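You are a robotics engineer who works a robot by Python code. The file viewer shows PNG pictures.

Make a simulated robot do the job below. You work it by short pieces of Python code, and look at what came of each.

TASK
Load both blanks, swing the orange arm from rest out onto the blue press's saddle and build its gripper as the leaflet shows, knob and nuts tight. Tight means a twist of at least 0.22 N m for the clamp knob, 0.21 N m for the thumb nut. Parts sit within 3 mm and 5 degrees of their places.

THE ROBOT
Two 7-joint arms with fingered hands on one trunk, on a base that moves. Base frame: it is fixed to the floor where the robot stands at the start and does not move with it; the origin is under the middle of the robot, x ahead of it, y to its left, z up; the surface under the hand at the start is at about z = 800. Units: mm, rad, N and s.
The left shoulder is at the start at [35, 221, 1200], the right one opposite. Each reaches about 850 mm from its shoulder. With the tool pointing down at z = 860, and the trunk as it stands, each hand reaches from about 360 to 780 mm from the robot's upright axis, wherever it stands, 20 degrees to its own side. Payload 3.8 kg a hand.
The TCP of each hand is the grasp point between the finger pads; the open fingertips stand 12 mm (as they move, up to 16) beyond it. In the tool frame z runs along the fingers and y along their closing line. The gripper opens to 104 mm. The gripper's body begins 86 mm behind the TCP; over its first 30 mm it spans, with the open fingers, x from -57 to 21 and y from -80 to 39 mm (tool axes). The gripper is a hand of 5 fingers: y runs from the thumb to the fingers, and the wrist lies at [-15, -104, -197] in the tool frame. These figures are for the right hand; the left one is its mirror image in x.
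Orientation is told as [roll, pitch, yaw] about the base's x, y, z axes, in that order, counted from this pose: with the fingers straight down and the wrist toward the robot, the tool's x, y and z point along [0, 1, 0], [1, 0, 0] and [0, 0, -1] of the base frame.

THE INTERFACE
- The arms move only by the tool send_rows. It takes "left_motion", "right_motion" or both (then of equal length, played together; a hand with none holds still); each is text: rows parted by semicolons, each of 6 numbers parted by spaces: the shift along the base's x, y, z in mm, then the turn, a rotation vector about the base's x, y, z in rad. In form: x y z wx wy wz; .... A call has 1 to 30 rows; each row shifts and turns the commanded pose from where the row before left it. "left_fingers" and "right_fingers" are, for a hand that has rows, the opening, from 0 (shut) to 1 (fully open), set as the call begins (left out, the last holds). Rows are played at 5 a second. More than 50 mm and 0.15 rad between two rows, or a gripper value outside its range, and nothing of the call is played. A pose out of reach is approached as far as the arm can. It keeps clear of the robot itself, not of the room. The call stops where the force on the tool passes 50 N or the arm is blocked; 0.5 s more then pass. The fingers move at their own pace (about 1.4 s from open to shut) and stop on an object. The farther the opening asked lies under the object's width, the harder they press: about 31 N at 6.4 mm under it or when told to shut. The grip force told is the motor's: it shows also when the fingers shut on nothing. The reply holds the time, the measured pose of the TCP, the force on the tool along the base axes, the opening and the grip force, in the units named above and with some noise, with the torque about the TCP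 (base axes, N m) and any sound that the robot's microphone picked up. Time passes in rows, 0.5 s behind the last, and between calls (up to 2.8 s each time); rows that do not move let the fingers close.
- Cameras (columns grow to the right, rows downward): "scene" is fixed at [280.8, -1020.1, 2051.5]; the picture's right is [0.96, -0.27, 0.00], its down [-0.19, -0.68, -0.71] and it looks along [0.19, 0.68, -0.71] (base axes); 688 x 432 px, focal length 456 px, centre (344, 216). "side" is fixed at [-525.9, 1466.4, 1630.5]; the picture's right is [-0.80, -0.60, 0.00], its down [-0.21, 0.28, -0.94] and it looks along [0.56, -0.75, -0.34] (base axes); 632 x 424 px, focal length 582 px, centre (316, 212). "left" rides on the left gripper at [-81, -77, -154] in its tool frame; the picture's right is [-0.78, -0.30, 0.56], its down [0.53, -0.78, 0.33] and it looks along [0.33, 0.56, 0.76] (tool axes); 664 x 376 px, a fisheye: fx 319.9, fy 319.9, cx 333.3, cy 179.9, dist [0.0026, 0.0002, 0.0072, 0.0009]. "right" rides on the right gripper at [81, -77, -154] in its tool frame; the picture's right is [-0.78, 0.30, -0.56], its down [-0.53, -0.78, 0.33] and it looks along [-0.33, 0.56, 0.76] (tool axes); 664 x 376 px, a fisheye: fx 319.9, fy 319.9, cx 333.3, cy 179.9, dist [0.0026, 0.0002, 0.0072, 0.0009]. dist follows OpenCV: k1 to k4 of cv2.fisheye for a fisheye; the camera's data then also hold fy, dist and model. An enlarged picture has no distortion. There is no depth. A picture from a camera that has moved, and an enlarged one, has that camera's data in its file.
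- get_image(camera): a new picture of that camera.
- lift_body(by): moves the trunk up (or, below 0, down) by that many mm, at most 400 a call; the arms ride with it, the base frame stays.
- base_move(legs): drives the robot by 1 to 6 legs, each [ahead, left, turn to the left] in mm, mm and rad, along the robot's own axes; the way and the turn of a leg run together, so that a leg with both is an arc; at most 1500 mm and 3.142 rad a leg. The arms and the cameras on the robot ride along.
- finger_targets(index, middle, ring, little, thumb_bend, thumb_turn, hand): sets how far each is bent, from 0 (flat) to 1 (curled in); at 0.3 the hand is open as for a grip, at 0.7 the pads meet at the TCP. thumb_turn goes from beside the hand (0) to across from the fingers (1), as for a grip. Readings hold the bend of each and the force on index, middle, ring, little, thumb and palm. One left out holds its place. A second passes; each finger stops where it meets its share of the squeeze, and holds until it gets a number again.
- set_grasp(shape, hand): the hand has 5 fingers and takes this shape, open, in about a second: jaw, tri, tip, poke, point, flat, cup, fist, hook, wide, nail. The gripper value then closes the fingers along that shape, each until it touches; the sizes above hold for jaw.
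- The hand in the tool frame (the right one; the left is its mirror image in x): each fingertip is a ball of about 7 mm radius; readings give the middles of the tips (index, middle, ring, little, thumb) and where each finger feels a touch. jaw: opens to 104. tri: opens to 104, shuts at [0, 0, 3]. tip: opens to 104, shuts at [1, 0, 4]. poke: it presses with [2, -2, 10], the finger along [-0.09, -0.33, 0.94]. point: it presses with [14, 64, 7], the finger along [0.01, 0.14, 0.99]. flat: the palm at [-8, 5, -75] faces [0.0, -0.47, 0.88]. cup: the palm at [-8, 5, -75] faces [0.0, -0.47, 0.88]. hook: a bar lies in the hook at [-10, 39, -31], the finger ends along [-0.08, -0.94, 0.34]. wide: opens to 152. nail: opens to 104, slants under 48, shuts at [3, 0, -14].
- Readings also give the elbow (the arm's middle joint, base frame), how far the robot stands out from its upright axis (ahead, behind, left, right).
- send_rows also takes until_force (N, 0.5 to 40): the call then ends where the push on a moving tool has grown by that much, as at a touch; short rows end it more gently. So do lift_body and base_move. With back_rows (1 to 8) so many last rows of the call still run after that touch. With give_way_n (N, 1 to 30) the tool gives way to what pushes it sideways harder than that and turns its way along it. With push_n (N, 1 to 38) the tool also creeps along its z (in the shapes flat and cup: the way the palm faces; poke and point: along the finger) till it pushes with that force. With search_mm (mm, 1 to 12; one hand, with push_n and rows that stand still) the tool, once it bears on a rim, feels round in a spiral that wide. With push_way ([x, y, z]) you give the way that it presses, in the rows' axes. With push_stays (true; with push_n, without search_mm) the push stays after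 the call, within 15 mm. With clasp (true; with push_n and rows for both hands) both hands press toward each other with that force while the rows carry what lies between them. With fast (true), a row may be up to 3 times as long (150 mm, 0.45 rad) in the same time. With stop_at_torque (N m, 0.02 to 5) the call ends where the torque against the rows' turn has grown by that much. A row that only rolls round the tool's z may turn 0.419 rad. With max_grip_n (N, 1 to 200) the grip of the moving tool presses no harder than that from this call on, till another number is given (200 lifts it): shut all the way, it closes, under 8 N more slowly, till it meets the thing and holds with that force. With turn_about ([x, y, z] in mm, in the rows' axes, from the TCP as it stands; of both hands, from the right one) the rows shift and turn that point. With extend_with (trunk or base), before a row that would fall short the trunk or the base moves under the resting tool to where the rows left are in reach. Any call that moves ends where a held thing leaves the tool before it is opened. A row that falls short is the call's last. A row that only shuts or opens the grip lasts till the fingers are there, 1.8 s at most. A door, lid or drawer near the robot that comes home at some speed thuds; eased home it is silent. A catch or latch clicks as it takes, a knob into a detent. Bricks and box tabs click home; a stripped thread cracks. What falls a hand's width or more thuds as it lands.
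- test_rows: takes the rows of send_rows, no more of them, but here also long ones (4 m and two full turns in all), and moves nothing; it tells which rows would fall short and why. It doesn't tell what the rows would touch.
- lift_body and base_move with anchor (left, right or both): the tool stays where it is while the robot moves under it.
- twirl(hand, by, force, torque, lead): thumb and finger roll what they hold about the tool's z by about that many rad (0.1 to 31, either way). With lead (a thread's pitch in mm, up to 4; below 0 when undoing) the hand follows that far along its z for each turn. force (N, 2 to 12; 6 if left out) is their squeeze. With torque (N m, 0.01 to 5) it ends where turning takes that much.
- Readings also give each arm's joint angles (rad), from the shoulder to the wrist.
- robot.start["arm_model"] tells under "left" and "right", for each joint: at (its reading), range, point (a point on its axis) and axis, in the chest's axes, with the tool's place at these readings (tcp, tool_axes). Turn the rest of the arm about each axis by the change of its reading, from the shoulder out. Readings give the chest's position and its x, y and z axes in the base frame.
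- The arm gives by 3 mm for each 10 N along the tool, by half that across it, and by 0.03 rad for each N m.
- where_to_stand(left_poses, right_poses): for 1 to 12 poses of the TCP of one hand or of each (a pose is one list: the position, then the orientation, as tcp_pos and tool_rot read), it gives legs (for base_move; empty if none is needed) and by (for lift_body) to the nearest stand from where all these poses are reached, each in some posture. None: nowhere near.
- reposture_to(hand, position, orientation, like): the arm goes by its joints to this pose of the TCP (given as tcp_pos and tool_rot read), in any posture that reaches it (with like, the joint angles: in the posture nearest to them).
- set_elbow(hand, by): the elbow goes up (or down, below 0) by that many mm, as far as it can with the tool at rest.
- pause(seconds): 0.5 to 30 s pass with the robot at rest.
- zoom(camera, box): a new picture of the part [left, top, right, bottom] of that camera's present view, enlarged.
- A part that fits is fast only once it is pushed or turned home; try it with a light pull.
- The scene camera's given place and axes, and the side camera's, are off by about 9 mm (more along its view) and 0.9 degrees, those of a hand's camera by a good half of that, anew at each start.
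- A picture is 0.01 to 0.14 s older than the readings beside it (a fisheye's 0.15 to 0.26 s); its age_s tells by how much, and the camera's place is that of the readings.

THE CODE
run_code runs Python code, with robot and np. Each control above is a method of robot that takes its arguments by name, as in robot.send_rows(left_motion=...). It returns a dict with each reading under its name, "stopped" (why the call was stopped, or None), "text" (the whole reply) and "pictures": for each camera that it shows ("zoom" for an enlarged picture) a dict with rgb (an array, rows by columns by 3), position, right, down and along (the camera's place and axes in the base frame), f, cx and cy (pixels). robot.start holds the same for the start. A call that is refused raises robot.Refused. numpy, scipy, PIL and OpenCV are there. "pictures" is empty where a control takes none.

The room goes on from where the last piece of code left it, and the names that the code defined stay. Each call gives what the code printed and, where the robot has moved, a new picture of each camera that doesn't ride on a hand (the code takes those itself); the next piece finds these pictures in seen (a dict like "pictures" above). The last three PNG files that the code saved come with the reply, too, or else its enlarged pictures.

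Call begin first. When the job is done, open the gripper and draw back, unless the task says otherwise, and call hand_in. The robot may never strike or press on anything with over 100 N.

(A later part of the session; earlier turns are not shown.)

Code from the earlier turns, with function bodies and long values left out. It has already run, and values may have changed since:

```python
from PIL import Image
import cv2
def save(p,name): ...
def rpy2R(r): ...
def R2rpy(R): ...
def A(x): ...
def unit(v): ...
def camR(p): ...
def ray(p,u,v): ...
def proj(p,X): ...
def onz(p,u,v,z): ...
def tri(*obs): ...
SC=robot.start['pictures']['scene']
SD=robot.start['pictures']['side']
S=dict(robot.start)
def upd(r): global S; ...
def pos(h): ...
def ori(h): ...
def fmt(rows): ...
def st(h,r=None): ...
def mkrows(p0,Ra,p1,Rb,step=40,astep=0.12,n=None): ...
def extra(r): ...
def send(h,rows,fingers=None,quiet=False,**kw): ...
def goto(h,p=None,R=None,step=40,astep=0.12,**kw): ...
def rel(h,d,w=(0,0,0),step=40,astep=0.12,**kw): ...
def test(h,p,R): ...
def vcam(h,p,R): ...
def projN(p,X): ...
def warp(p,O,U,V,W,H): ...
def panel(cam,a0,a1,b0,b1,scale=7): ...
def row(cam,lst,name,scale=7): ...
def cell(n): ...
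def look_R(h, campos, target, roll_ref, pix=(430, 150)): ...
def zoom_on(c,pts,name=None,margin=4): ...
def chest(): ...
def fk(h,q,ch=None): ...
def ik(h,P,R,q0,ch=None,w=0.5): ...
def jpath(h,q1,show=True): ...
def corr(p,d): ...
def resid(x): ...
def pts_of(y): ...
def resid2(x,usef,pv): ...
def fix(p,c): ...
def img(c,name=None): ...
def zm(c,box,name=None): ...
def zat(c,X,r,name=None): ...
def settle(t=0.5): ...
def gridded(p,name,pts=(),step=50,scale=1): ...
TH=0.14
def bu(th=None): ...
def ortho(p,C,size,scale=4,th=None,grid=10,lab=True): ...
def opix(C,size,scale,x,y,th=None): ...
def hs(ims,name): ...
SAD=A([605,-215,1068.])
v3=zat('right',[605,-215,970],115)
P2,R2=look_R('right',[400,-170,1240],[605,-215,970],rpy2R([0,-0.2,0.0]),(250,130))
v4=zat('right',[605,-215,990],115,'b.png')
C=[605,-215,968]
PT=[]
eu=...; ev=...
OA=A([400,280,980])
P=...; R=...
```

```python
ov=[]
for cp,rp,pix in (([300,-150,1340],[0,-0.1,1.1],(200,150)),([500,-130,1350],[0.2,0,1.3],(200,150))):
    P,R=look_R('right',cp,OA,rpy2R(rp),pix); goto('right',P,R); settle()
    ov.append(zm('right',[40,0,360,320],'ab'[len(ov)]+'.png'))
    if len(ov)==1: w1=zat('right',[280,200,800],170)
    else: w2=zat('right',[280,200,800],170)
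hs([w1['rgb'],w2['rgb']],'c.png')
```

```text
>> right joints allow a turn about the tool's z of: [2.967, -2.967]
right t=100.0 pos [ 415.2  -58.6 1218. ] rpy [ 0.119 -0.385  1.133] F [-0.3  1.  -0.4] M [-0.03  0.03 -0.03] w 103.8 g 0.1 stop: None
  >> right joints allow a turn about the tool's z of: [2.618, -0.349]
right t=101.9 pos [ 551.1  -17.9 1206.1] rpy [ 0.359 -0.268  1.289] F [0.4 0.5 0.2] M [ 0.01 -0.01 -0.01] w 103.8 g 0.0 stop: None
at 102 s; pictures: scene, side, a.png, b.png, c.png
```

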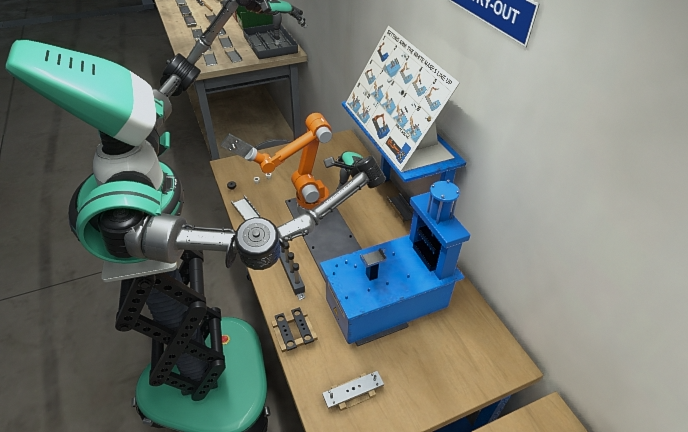

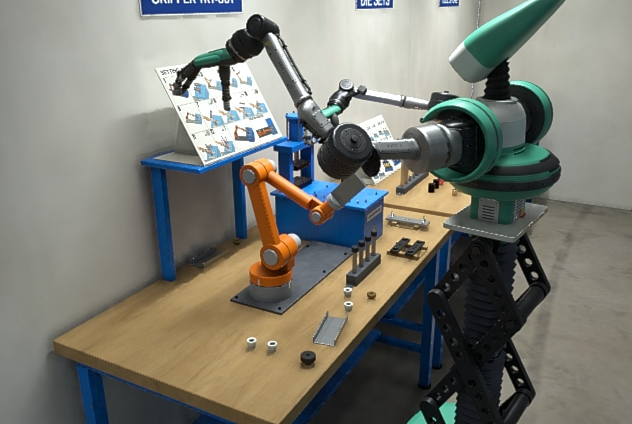

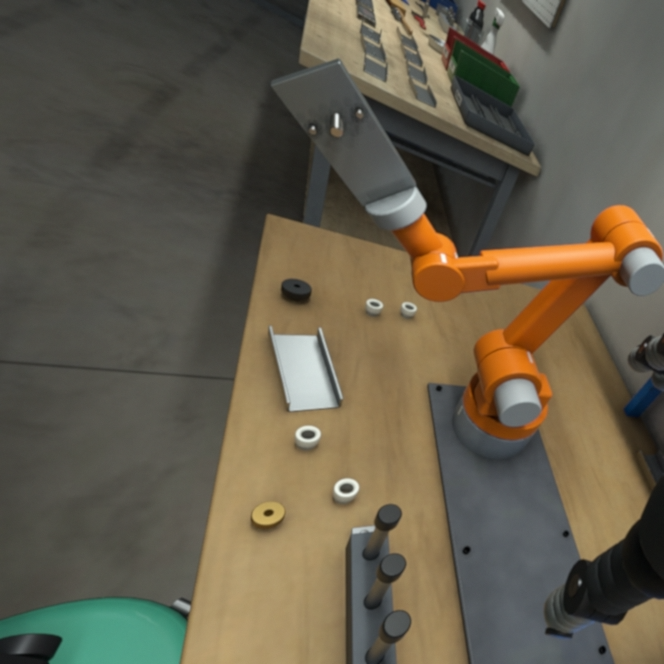

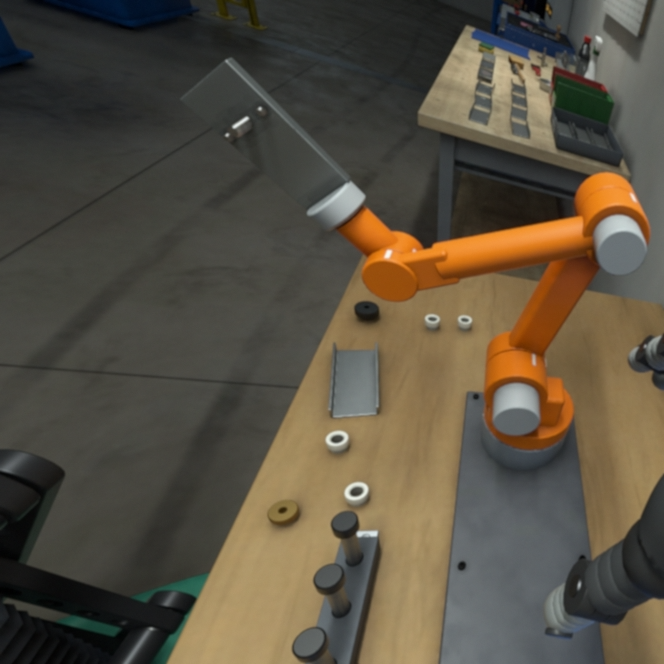

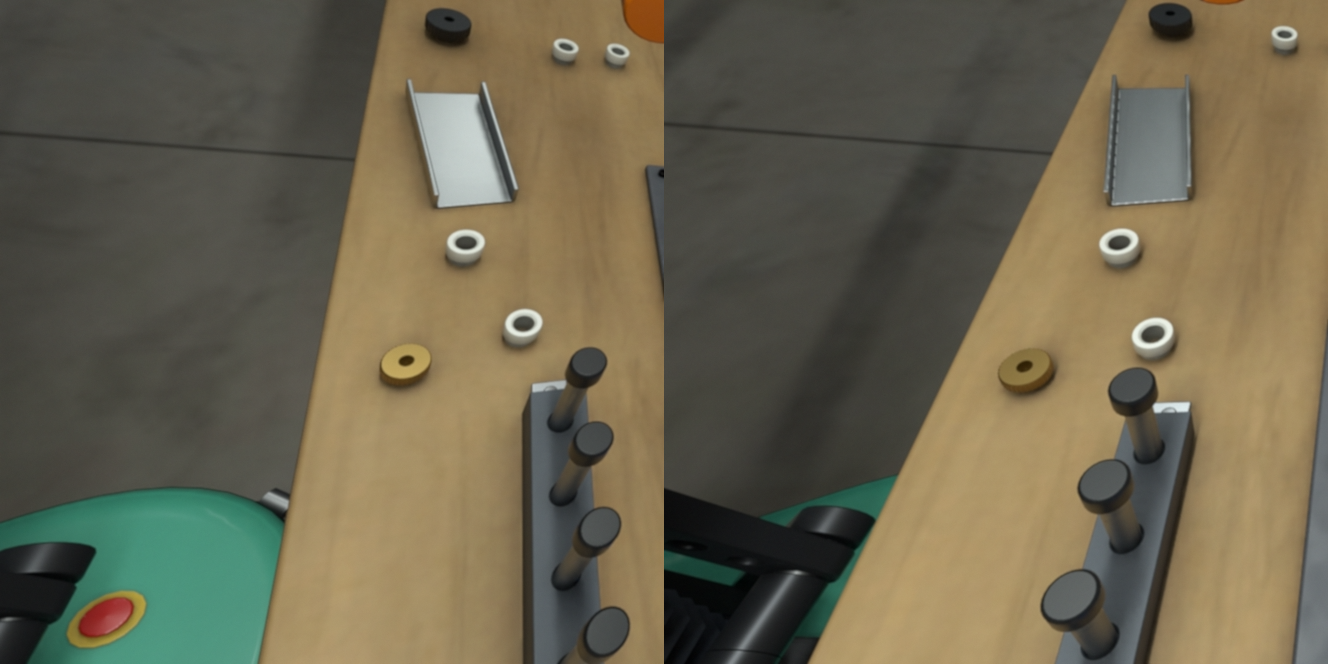

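```python
K={}
for nme,a,b in [('plate tip1',(271,83),(180,99)),('plate tip2',(338,60),(226,61)),('stud top',(337,131),(231,134)),('dowelA',(313,130),(227,136)),('dowelB',(359,114),(261,111)),('wrist cap',(438,281),(389,280)),('elbow cap',(647,279),(622,252)),('shoulder cap',(519,410),(516,419)),
  ('screw1',(439,388),(475,397)),('screw2',(466,550),(462,566)),('knob',(297,286),(367,307)),('bush1',(374,304),(432,318)),('bush2',(409,307),(465,320))]:
    X,e=tri((ov[0],*a),(ov[1],*b)); K[nme]=X; print(nme,X,e)
for nme,a,b in [('bl FL',(410,81),(450,76)),('bl FR',(484,84),(524,76)),('bl NL',(437,194),(442,190)),('bl NR',(516,190),(528,186)),('bl NLb',(438,206),(447,204)),('bl NRb',(512,202),(526,199)),('bush3',(466,242),(456,241)),('bush4',(524,323),(489,333)),('nut',(406,360),(361,366)),('pin1',(587,364),(468,384)),('pin2',(593,439),(441,481)),('pin3',(599,527),(407,596)),('hole1',(561,419),(486,451))]:
    X,e=tri((w1,*a),(w2,*b)); K[nme]=X; print(nme,X,e)
```

```text
plate tip1 [ 231.68   249.272 1192.314] [0.4, 0.4]
plate tip2 [ 264.685  256.082 1225.455] [0.4, 0.4]
stud top [ 273.518  227.035 1188.85 ] [1.0, 1.0]
dowelA [ 257.706  246.027 1175.912] [0.5, 0.5]
dowelB [ 282.27   251.694 1199.873] [0.4, 0.4]
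wrist cap [ 369.781  233.921 1090.061] [0.3, 0.3]
elbow cap [ 571.982  235.407 1180.962] [0.7, 0.7]
shoulder cap [511.64  211.122 949.401] [1.3, 1.3]
screw1 [445.006 349.566 818.668] [0.9, 0.9]
screw2 [485.011  84.897 812.317] [0.5, 0.5]
knob [231.125 503.603 825.257] [0.2, 0.2]
bush1 [334.816 514.06  823.487] [0.5, 0.5]
bush2 [388.588 533.085 821.903] [0.5, 0.5]
bl FL [222.318 400.345 825.613] [0.0, 0.0]
bl FR [274.702 422.918 821.958] [0.1, 0.1]
bl NL [267.179 275.204 823.693] [0.1, 0.1]
bl NR [320.175 299.834 815.107] [0.3, 0.3]
bl NLb [269.294 273.999 808.896] [0.4, 0.4]
bl NRb [319.501 295.015 803.318] [0.3, 0.3]
bush3 [294.855 230.593 822.975] [0.1, 0.1]
bush4 [344.508 158.763 824.035] [0.1, 0.1]
nut [279.808 128.418 818.283] [0.4, 0.4]
pin1 [375.498  74.358 922.309] [0.8, 0.8]
pin2 [383.017  25.094 922.273] [0.2, 0.2]
pin3 [389.986 -24.241 922.829] [0.4, 0.4]
hole1 [376.355  73.829 838.735] [1.0, 1.0]
at 102 s; pictures: none, as the robot has not moved
```

```python
goto('right',[500,-40,1200],rpy2R([0,-0.2,0.5]))
sv=[]
for cp in ([430,60,1200],[470,-70,1220]):
    P,R=look_R('right',cp,[880,130,810],rpy2R([0,-0.2,0.5]),(230,130)); print(P,R2rpy(R))
    goto('right',P,R); settle()
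    sv.append(zat('right',[880,150,830],190,'ab'[len(sv)]+'.png'))
img('right','r.png')
```

```text
>> right joints allow a turn about the tool's z of: [2.443, -3.316]
right t=104.3 pos [ 498.9  -38.6 1200.7] rpy [ 0.006 -0.202  0.498] F [-0.2 -0.6 -0.7] M [ 0.   -0.01 -0.01] w 103.8 g 0.1 stop: None
[ 570.737   -5.579 1090.007] [-0.198 -0.267  0.349]
  >> right joints allow a turn about the tool's z of: [2.269, -2.269]
right t=105.6 pos [ 571.5   -8.8 1088. ] rpy [-0.206 -0.265  0.347] F [1.8 0.1 0.6] M [-0.02  0.04  0.  ] w 103.8 g 0.1 stop: None
[ 610.07   -95.903 1093.844] [-0.037 -0.259  0.471]
  >> right joints allow a turn about the tool's z of: [2.443, -0.175]
right t=107.0 pos [ 610.7  -95.  1094.3] rpy [-0.03  -0.253  0.471] F [-0.5  0.1  0.1] M [ 0.01  0.   -0.01] w 103.8 g 0.0 stop: None
at 108 s; pictures: scene, side, a.png, b.png, r.png
```

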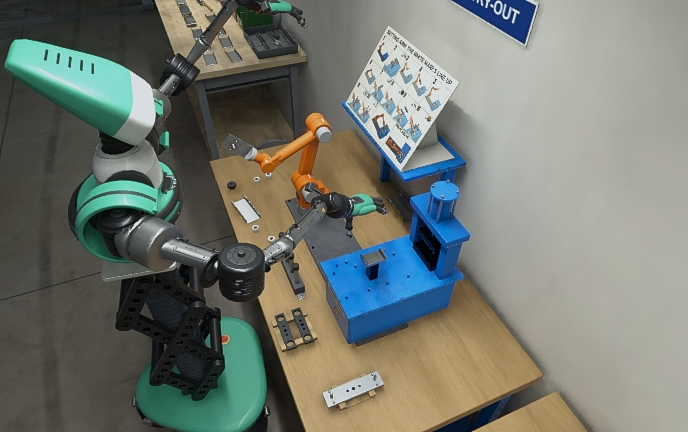

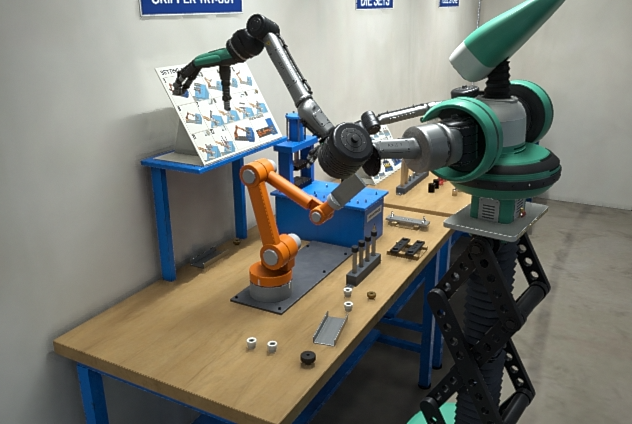

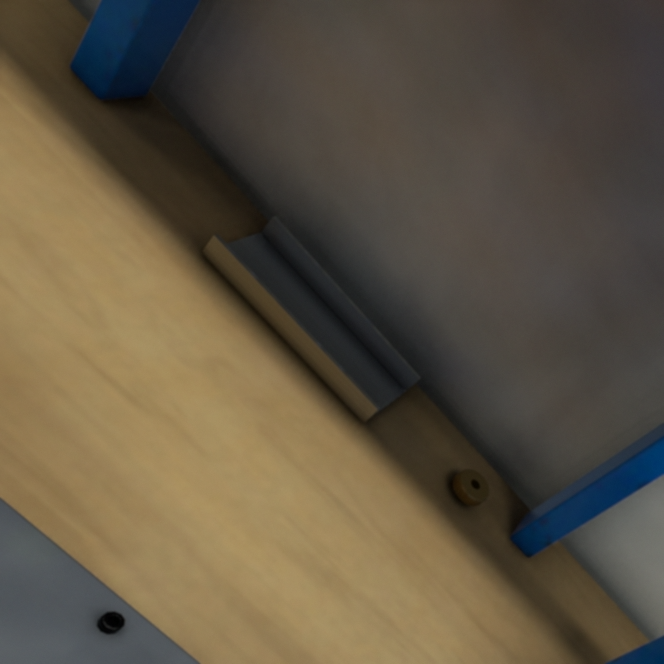

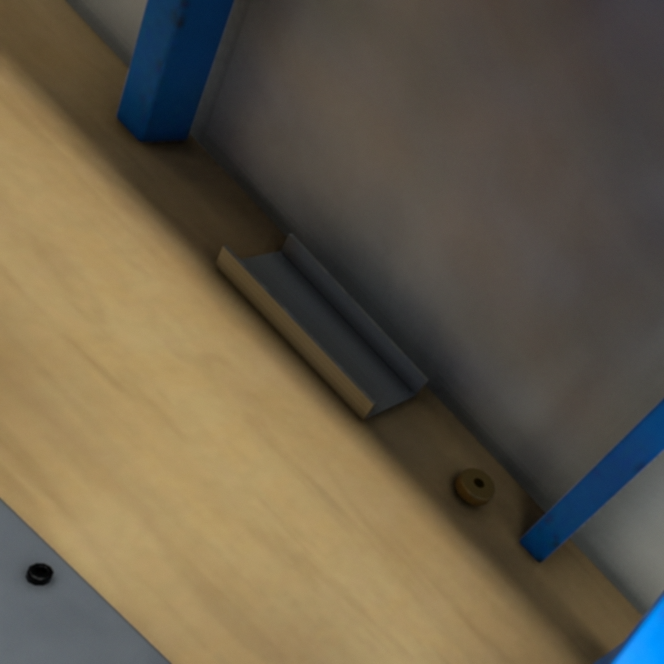

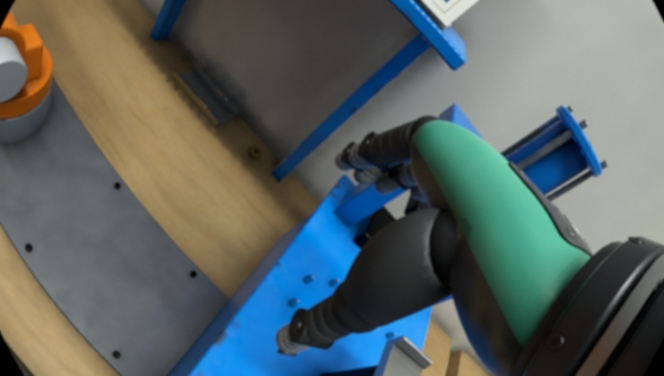

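```python
eu,ev=bu()
def uv(X): X=A(X); return A([(X-SAD)@eu,(X-SAD)@ev,X[2]])
def W(u,v,z): return A([SAD[0],SAD[1],0])+eu*u+ev*v+A([0,0,z])
for nme,a,b in [('b2 NLt',(215,236),(224,247)),('b2 NLb',(204,253),(217,264)),('b2 NRt',(377,407),(374,403)),('b2 NRb',(366,421),(365,418)),('b2 FLt',(275,216),(290,234)),('b2 FRt',(420,378),(427,381)),('nut2',(475,485),(479,483)),('legL a',(71,67),(118,118)),('legL b',(104,100),(144,143)),('legL c',(146,97),(188,140)),('legR a',(512,538),(520,541)),('legR b',(528,556),(541,561)),('screw',(112,620),(40,572))]:
    X,e=tri((sv[0],*a),(sv[1],*b)); K[nme]=X; print(nme,X,e,uv(X))
for px in((160,97),(250,205),(430,395),(520,500),(640,630)): print('back edge',uv(onz(sv[0],*px,803)))
for k in K: print(k,uv(K[k]))
goto('right',[520,-60,1200],rpy2R([0,-0.2,0.5]))
zm('side',[130,120,330,260],'a.png')
```

```text
b2 NLt [840.983 283.276 815.709] [0.3, 0.3] [303.205 460.471 815.709]
b2 NLb [839.355 281.745 801.142] [0.7, 0.7] [301.379 459.182 801.142]
b2 NRt [864.185 146.601 813.588] [0.4, 0.4] [307.108 321.895 813.588]
b2 NRb [860.67  143.945 800.807] [0.5, 0.5] [303.257 319.756 800.807]
b2 FLt [897.691 291.263 817.21 ] [0.1, 0.1] [360.473 460.467 817.21 ]
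b2 FRt [919.654 152.638 815.108] [0.1, 0.1] [362.877 320.133 815.108]
nut2 [899.585  64.774 811.594] [0.7, 0.7] [330.743 235.93  811.594]
legL a [854.471 415.575 795.876] [0.1, 0.1] [335.023 589.594 795.876]
legL b [858.567 392.828 796.634] [0.2, 0.2] [335.904 566.498 796.634]
legL c [893.973 398.429 795.776] [1.0, 1.0] [371.746 567.103 795.776]
legR a [907.726  14.836 801.189] [0.2, 0.2] [331.836 185.344 801.189]
legR b [919.053  -5.316 794.088] [0.8, 0.8] [340.24  163.809 794.088]
screw [635.97  108.348 809.897] [0.1, 0.1] [ 75.788 315.862 809.897]
back edge [372.297 560.515 803.   ]
back edge [366.133 478.62  803.   ]
back edge [373.63  306.649 803.   ]
back edge [369.127 199.557 803.   ]
back edge [371.893  42.013 803.   ]
plate tip1 [-304.881  511.824 1192.314]
plate tip2 [-271.249  513.961 1225.455]
stud top [-266.556  483.966 1188.85 ]
dowelA [-279.563  504.979 1175.912]
dowelB [-254.449  507.163 1199.873]
wrist cap [-170.273  477.352 1090.061]
elbow cap [  30.156  450.607 1180.962]
shoulder cap [-32.984 434.98  949.401]
screw1 [-79.648 581.368 818.668]
screw2 [-76.967 313.707 812.317]
knob [-269.941  763.743  825.257]
bush1 [-165.805  759.629  823.487]
bush2 [-109.904  770.964  821.903]
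bl FL [-293.071  662.725  825.613]
bl FR [-238.05   677.767  821.958]
bl NL [-266.111  532.548  823.693]
bl NR [-210.197  549.542  815.107]
bl NLb [-264.185  531.06   808.896]
bl NRb [-211.537  544.864  803.318]
bush3 [-244.932  484.512  822.975]
bush4 [-205.787  406.456  824.035]
nut [-274.089  385.437  818.283]
pin1 [-186.879  318.553  922.309]
pin2 [-186.308  268.721  922.273]
pin3 [-186.291  218.896  922.829]
hole1 [-186.104  317.909  838.735]
b2 NLt [303.205 460.471 815.709]
b2 NLb [301.379 459.182 801.142]
b2 NRt [307.108 321.895 813.588]
b2 NRb [303.257 319.756 800.807]
b2 FLt [360.473 460.467 817.21 ]
b2 FRt [362.877 320.133 815.108]
nut2 [330.743 235.93  811.594]
legL a [335.023 589.594 795.876]
legL b [335.904 566.498 796.634]
legL c [371.746 567.103 795.776]
legR a [331.836 185.344 801.189]
legR b [340.24  163.809 794.088]
screw [ 75.788 315.862 809.897]
  >> right joints allow a turn about the tool's z of: [2.618, -3.142]
right t=108.9 pos [ 518.6  -59.  1200.8] rpy [-0.003 -0.204  0.503] F [ 0.7 -1.1  0.4] M [ 0.02  0.01 -0.03] w 103.8 g 0.0 stop: None
at 109 s; pictures: scene, side, a.png
```

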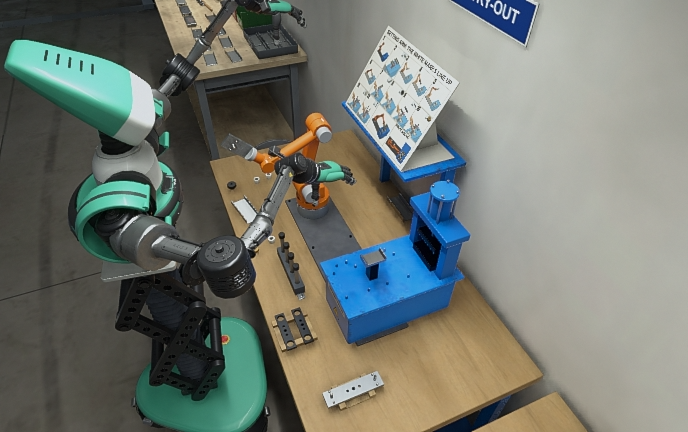

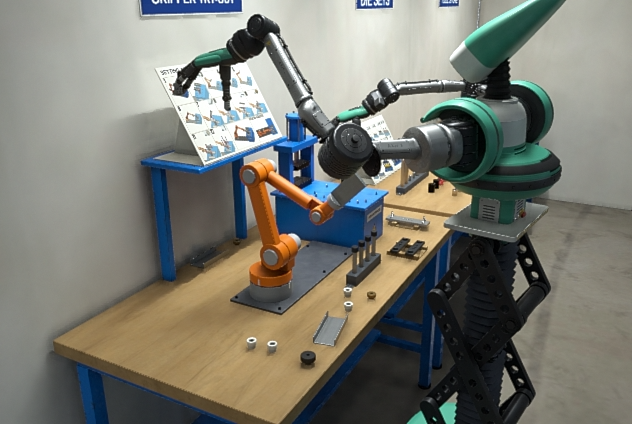

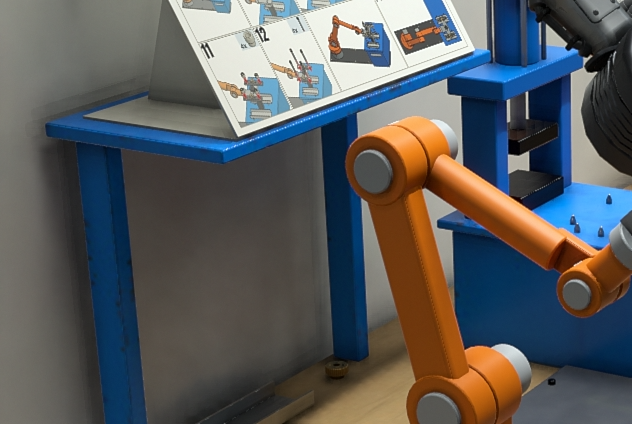

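```python
print(S['chest position'],S['chest axes'],S['trunk travel left (down, up)'])
for px in((210,160),(303,431),(542,377),(350,131)): print('table corner scene',uv(onz(SC,*px,800)))
for px in((53,343),(292,423),(437,232)): print('table side',uv(onz(SD,*px,800)))
for z in (200,250,300): print(z,[onz(SC,*px,z).round() for px in((266,385),(245,322),(250,425),(137,410))])
zm('side',[300,230,560,424],'a.png')
zm('scene',[80,220,330,432],'b.png')
r=robot.where_to_stand(left_poses=[list(W(300,380,815))+[0,-0.4,0.14]]); print(r['text'])
r=robot.where_to_stand(left_poses=[list(W(300,380,815))+[0,-0.0,0.14]]); print(r['text'])
```

```text
[-26.9, 0.6, 1327.1] [[0.9999, 0.0, -0.0105], [0.0, 1.0, -0.0001], [0.0105, 0.0001, 0.9999]] [-395.0, 61.0]
table corner scene [-331.206  956.564  800.   ]
table corner scene [-351.118 -296.006  800.   ]
table corner scene [ 328.318 -431.856  800.   ]
table corner scene [328.876 910.885 800.   ]
table side [ 321.991 1015.362  800.   ]
table side [-369.703  979.96   800.   ]
table side [-311.506 -188.628  800.   ]
200 [array([ 197., -111.,  200.]), array([149., 217., 200.]), array([ 111., -256.,  200.]), array([-320.,  -74.,  200.])]
250 [array([ 199., -136.,  250.]), array([153., 184., 250.]), array([ 115., -277.,  250.]), array([-304., -100.,  250.])]
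300 [array([ 201., -161.,  300.]), array([156., 150., 300.]), array([ 120., -298.,  300.]), array([-288., -125.,  300.])]
legs: [[75.0, 0.0, 0.0]]
by: -300.0
legs: [[75.0, 0.0, 0.0], [0.0, 0.0, -1.047]]
by: -200.0
at 109 s; pictures: scene, side, a.png, b.png
```

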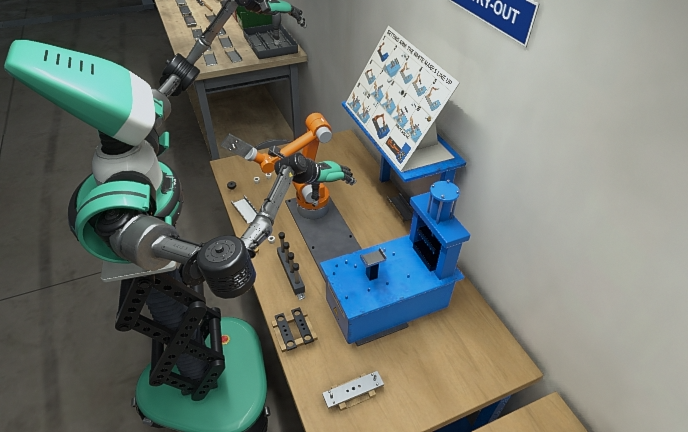

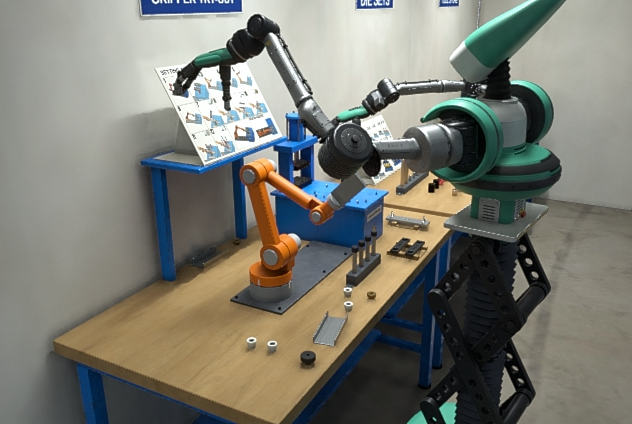

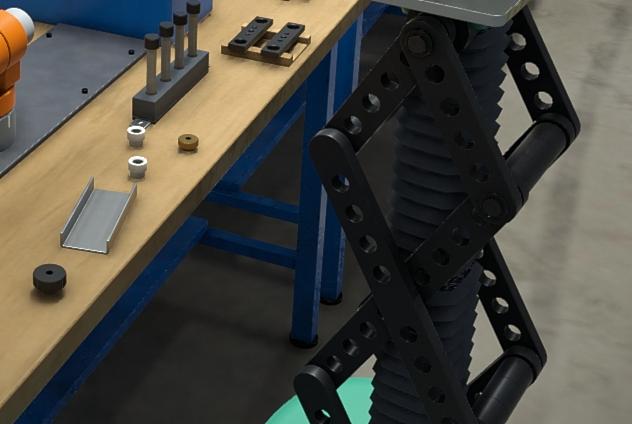

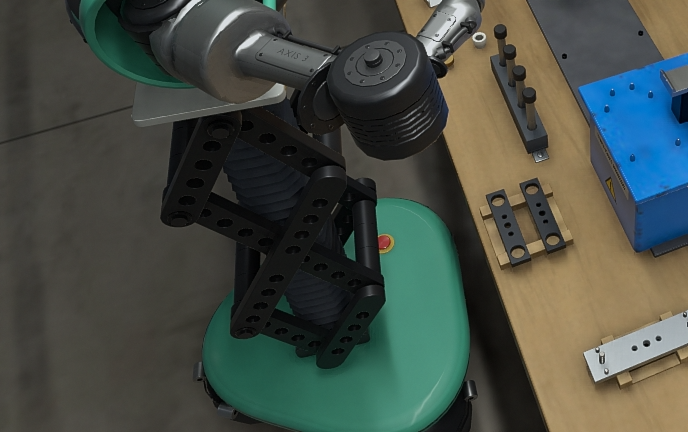

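```python
goto('right',[450,-250,1300],rpy2R([0,-0.2,0.2]))
def base(): return A(S['robot x, y, heading'])
def drive(x,y,th,**kw):
    b=base(); c,s=np.cos(b[2]),np.sin(b[2]); d=A([x-b[0],y-b[1]])
    legs=[]
    a=[float(c*d[0]+s*d[1]),float(-s*d[0]+c*d[1]),0.]
    if np.hypot(a[0],a[1])>1: legs.append(a)
    if abs(th-b[2])>0.005: legs.append([0.,0.,float(th-b[2])])
    r=upd(robot.base_move(legs=legs,**kw)); print('base',base(),'uv',uv([*base()[:2],0]),extra(r),r['stopped']); return r
def driveuv(u,v,th=None,**kw):
    p=W(u,v,0); return drive(p[0],p[1],TH if th is None else th,**kw)
driveuv(-800,297); st('left'); st('right'); print(S['chest position'],S['stands out'])
```

```text
>> right joints allow a turn about the tool's z of: [2.618, -3.316]
right t=110.7 pos [ 452.  -251.8 1300.1] rpy [-0.003 -0.199  0.205] F [-0.6 -0.1  0.1] M [ 0.03  0.   -0.03] w 103.8 g 0.0 stop: None
base [-226.9    -25.7      0.139] uv [-797.345  303.534    0.   ]  None
left t=113.6 pos [ 212.8  558.6 1422.2] rpy [-0.005 -0.299  0.547] F [-0.8  0.1 -0.1] M [ 0.03  0.01 -0.03] w 103.8 g 0.1 stop: None
right t=113.6 pos [ 255.8 -212.9 1299.7] rpy [ 0.    -0.198  0.338] F [-0.7 -0.3 -0.9] M [-0.07 -0.03 -0.01] w 103.8 g 0.0 stop: None
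[-254.9, -31.1, 1327.2] [585.0, 362.0, 589.0, 570.0]
at 114 s; pictures: scene, side
```

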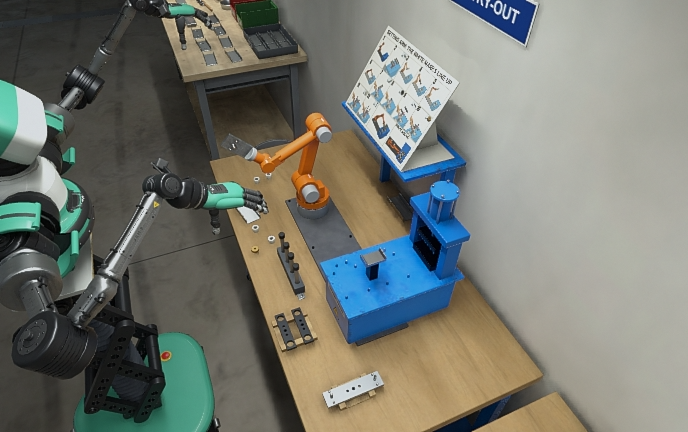

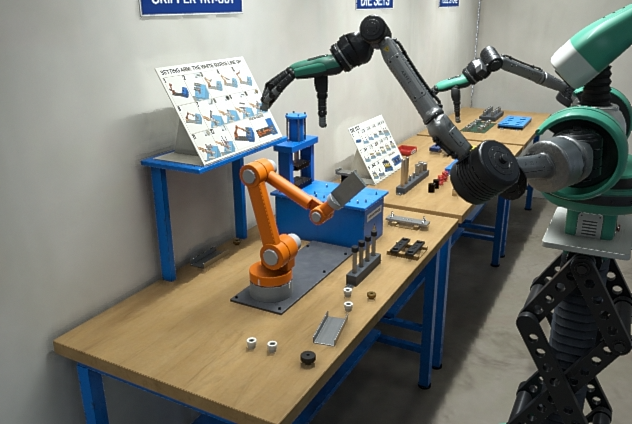

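```python
Pv=A([230,520,1330.]); xv=unit(A(SD['position'])-Pv); zv=unit(A([0,0,-1.])-xv*(-xv[2])); Rv=np.c_[xv,np.cross(zv,xv),zv]
goto('left',Pv,Rv)
def shape(h,s):
    r=upd(robot.set_grasp(shape=s,hand=h)); return r
def grip(h,w,n=5,quiet=True,**kw):
    return send(h,[np.zeros(6)]*n,fingers=float(np.clip(w/104.,0,1)),quiet=quiet,**kw)
def sideview(h,cam='side',size=200,sc=2.2):
    P=pos(h);R=ori(h); C=P-R[:,2]*60
    z=zat(cam,C,size*0.6)
    im=warp(z,C+R[:,1]*size/2-R[:,2]*size/2,-R[:,1]*size,R[:,2]*size,int(size*sc),int(size*sc))
    for t in S[h+'_fingertips']:
        cv2.circle(im,(int((size/2-t[1])*sc),int((t[2]+60+size/2)*sc)),int(7*sc),(255,0,255),1)
    return im
ims=[]
for s,w in(('jaw',60),('tri',30),('tip',30),('tip',0),('nail',30),('poke',None)):
    shape('left',s)
    if w is not None: grip('left',w,8)
    print(s,w,S['left_width'],S['left_bend'],S['left_fingertips']); ims.append(sideview('left'))
Image.fromarray(np.vstack([np.hstack(ims[:3]),np.hstack(ims[3:])])).save('a.png')
```

```text
>> left joints allow a turn about the tool's z of: [1.396, -1.571]
left t=114.9 pos [ 232.5  519.9 1329.5] rpy [0.249 0.    0.676] F [ 0.2  0.2 -0.4] M [0.02 0.07 0.  ] w 103.8 g 0.1 stop: None
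jaw 60 59.2 [0.47, 0.47, 0.47, 0.47, 0.48, 1.0] [[-6.5, 36.7, 3.8], [11.2, 36.7, 4.5], [27.5, 38.1, 0.0], [42.2, 38.6, -11.8], [-0.6, -38.1, 3.1]]
tri 30 28.8 [0.59, 0.58, 0.95, 0.96, 0.59, 1.0] [[-9.5, 22.3, 3.5], [8.8, 21.9, 4.5], [25.2, -7.2, -55.1], [37.1, -7.7, -62.2], [-0.1, -21.9, 2.6]]
tip 30 29.3 [0.59, 0.93, 0.95, 0.96, 0.59, 1.0] [[-0.2, 20.3, 4.3], [8.5, -4.5, -46.9], [25.2, -7.2, -55.1], [37.1, -7.7, -62.2], [0.5, -22.8, 2.6]]
tip 0 0.1 [0.73, 0.95, 0.97, 0.98, 0.71, 1.0] [[-4.1, -5.9, 0.5], [8.9, -3.3, -49.9], [24.9, -6.5, -57.8], [35.3, -7.3, -64.0], [7.0, 2.1, -0.9]]
nail 30 29.6 [0.7, 0.93, 0.95, 0.96, 0.5, 1.0] [[-2.1, 22.4, -13.7], [8.5, -4.2, -46.8], [25.0, -6.8, -55.3], [37.1, -8.4, -61.6], [-2.2, -23.4, -14.8]]
poke None 0.0 [0.66, 0.89, 0.92, 0.92, 1.0, 0.94] [[-2.3, 6.5, 5.4], [8.7, -4.1, -41.1], [25.1, -6.8, -50.1], [39.2, -8.5, -55.6], [-10.5, 0.7, -38.6]]
at 138 s; pictures: scene, side, a.png
```

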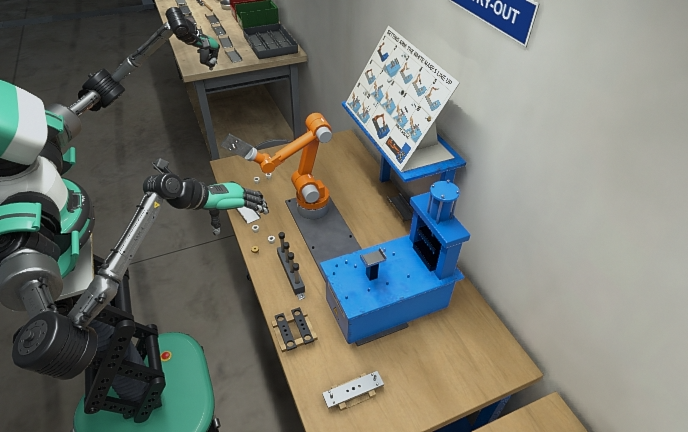

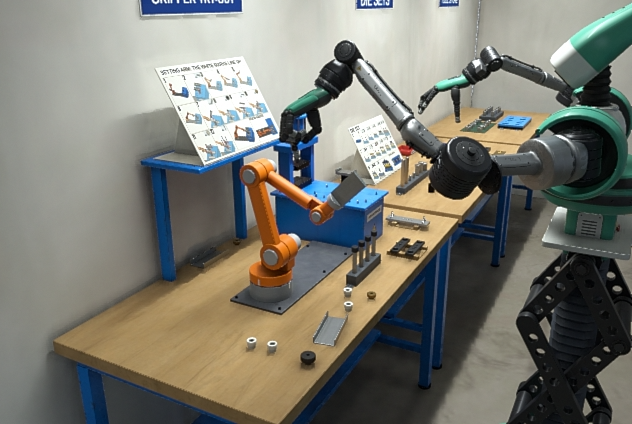

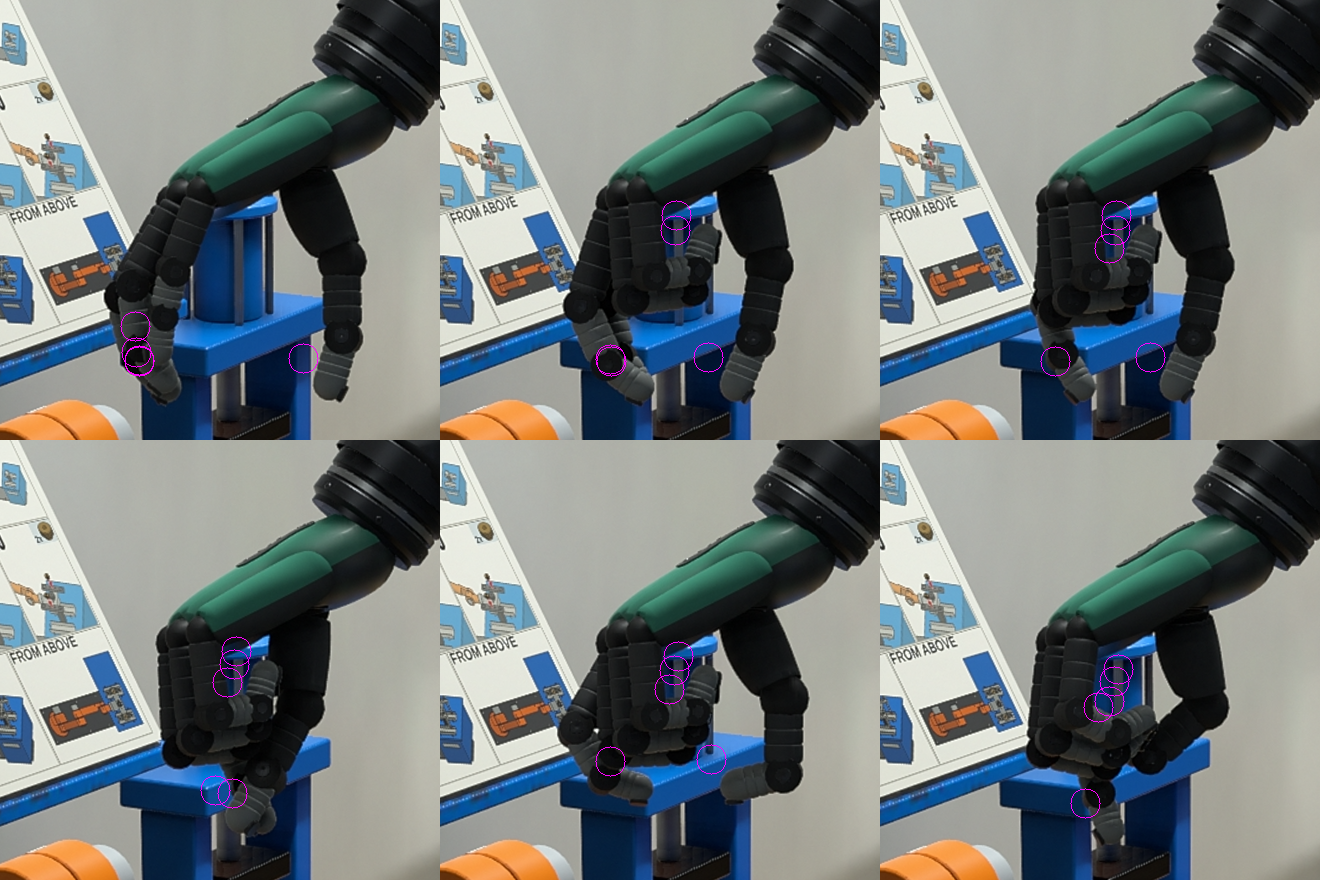

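```python
shape('left','jaw')
def Rb(roll=0,pitch=0,yaw=0): return rpy2R([roll,pitch,yaw+TH])
goto('left',W(-480,640,1300),Rb(0,-0.2,0.3))
goto('right',W(-480,50,1250),Rb(0,-0.1,0.1))
for i in range(2):
    r=upd(robot.lift_body(by=-65)); print(S['chest position'],S['chest axes'][0],S['trunk travel left (down, up)'],S['stands out'])
driveuv(-880,297); driveuv(-880,720); st('right'); st('left')
```

```text
>> left hand out of reach, approached as far as the arm can: row 7 (row 7: joint 4 at its end (1 is at the shoulder); short by 14.0 mm and 0.017 rad) | left joints allow a turn about the tool's z of: [2.443, 0.0]
left t=141.7 pos [  48.4  360.7 1301.6] rpy [ 0.009 -0.182  0.45 ] F [ 0.3  0.2 -0.7] M [-0.02  0.01  0.03] w 102.1 g 0.1 stop: None
  >> right hand out of reach, approached as far as the arm can: row 4 (row 4: joint 4 at its end (1 is at the shoulder); short by 37.0 mm and 0.035 rad) | right joints allow a turn about the tool's z of: [0.0, -3.665]
right t=142.9 pos [ 156.9 -228.6 1262.5] rpy [ 0.002 -0.126  0.265] F [ 0.  -0.1  0.3] M [0.03 0.   0.02] w 103.8 g 0.0 stop: None
[-245.7, -31.2, 1262.9] [0.9893, 0.1404, -0.0405] [-333.0, 124.0] [430.0, 362.0, 559.0, 584.0]
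[-228.5, -28.3, 1195.6] [0.9856, 0.1399, -0.0945] [-268.0, 189.0] [442.0, 362.0, 557.0, 583.0]
base [-308.8   -46.8     0.14] uv [-881.388  294.069    0.   ]  None
base [-364.4    374.6      0.138] uv [-877.641  719.104    0.   ]  None
right t=150.7 pos [  32.   180.5 1110.5] rpy [ 0.013 -0.057  0.265] F [0.2 0.  0.6] M [ 0.   -0.03 -0.02] w 103.8 g 0.1 stop: None
left t=150.7 pos [ -73.2  771.  1152.7] rpy [ 0.026 -0.128  0.442] F [-0.8  0.3  0.2] M [-0.01 -0.04  0.01] w 102.1 g 0.1 stop: None
at 151 s; pictures: scene, side
```

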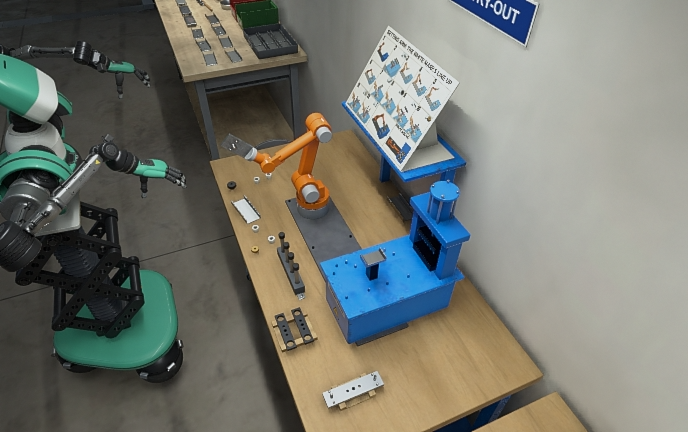

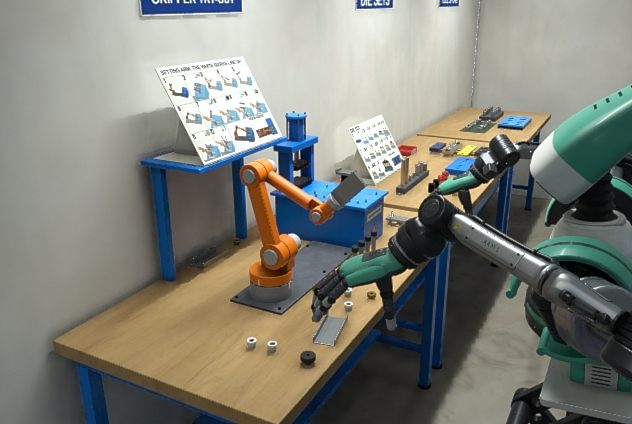

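```python
B1=W(-252,605,808)
goto('right',W(-470,540,900),rpy2R([0,0,0.345]))
goto('right',W(-370,530,880),rpy2R([0,0,0.345])); settle()
a1=zat('right',B1,90,'a.png')
goto('right',W(-300,570,870),rpy2R([0,0,0.345])); settle()
a2=zat('right',B1,90,'b.png')
hs([ortho(a1,W(-252,605,818),170,4,th=0.345),ortho(a2,W(-252,605,818),170,4,th=0.345)],'c.png')
print(S['right_joint angles'],S['right_elbow'])
```

```text
>> right hand out of reach, approached as far as the arm can: row 1 (row 1: joint 4 at its end (1 is at the shoulder); short by 29.0 mm and 0.017 rad) | right joints allow a turn about the tool's z of: [0.0, -3.665]
right t=151.3 pos [  35.4  183.3 1101.9] rpy [ 0.014 -0.057  0.261] F [-0.4 -0.2 -0.5] M [ 0.   -0.01  0.01] w 103.8 g 0.1 stop: None
  >> right joints allow a turn about the tool's z of: [1.222, -3.316]
right t=153.1 pos [162.7 260.3 880.1] rpy [-0.001  0.012  0.346] F [0.3 0.3 0.3] M [0.   0.02 0.01] w 103.8 g 0.0 stop: None
  >> right joints allow a turn about the tool's z of: [1.571, -1.92]
right t=154.6 pos [229.8 304.  871.3] rpy [0.001 0.001 0.352] F [ 0.3  0.  -0.2] M [-0.01  0.01  0.02] w 103.8 g 0.1 stop: None
[0.848, 0.677, -0.85, 1.669, 0.654, -1.166, 0.539] [-94.1, 25.6, 1028.2]
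at 155 s; pictures: scene, side, a.png, b.png, c.png
```

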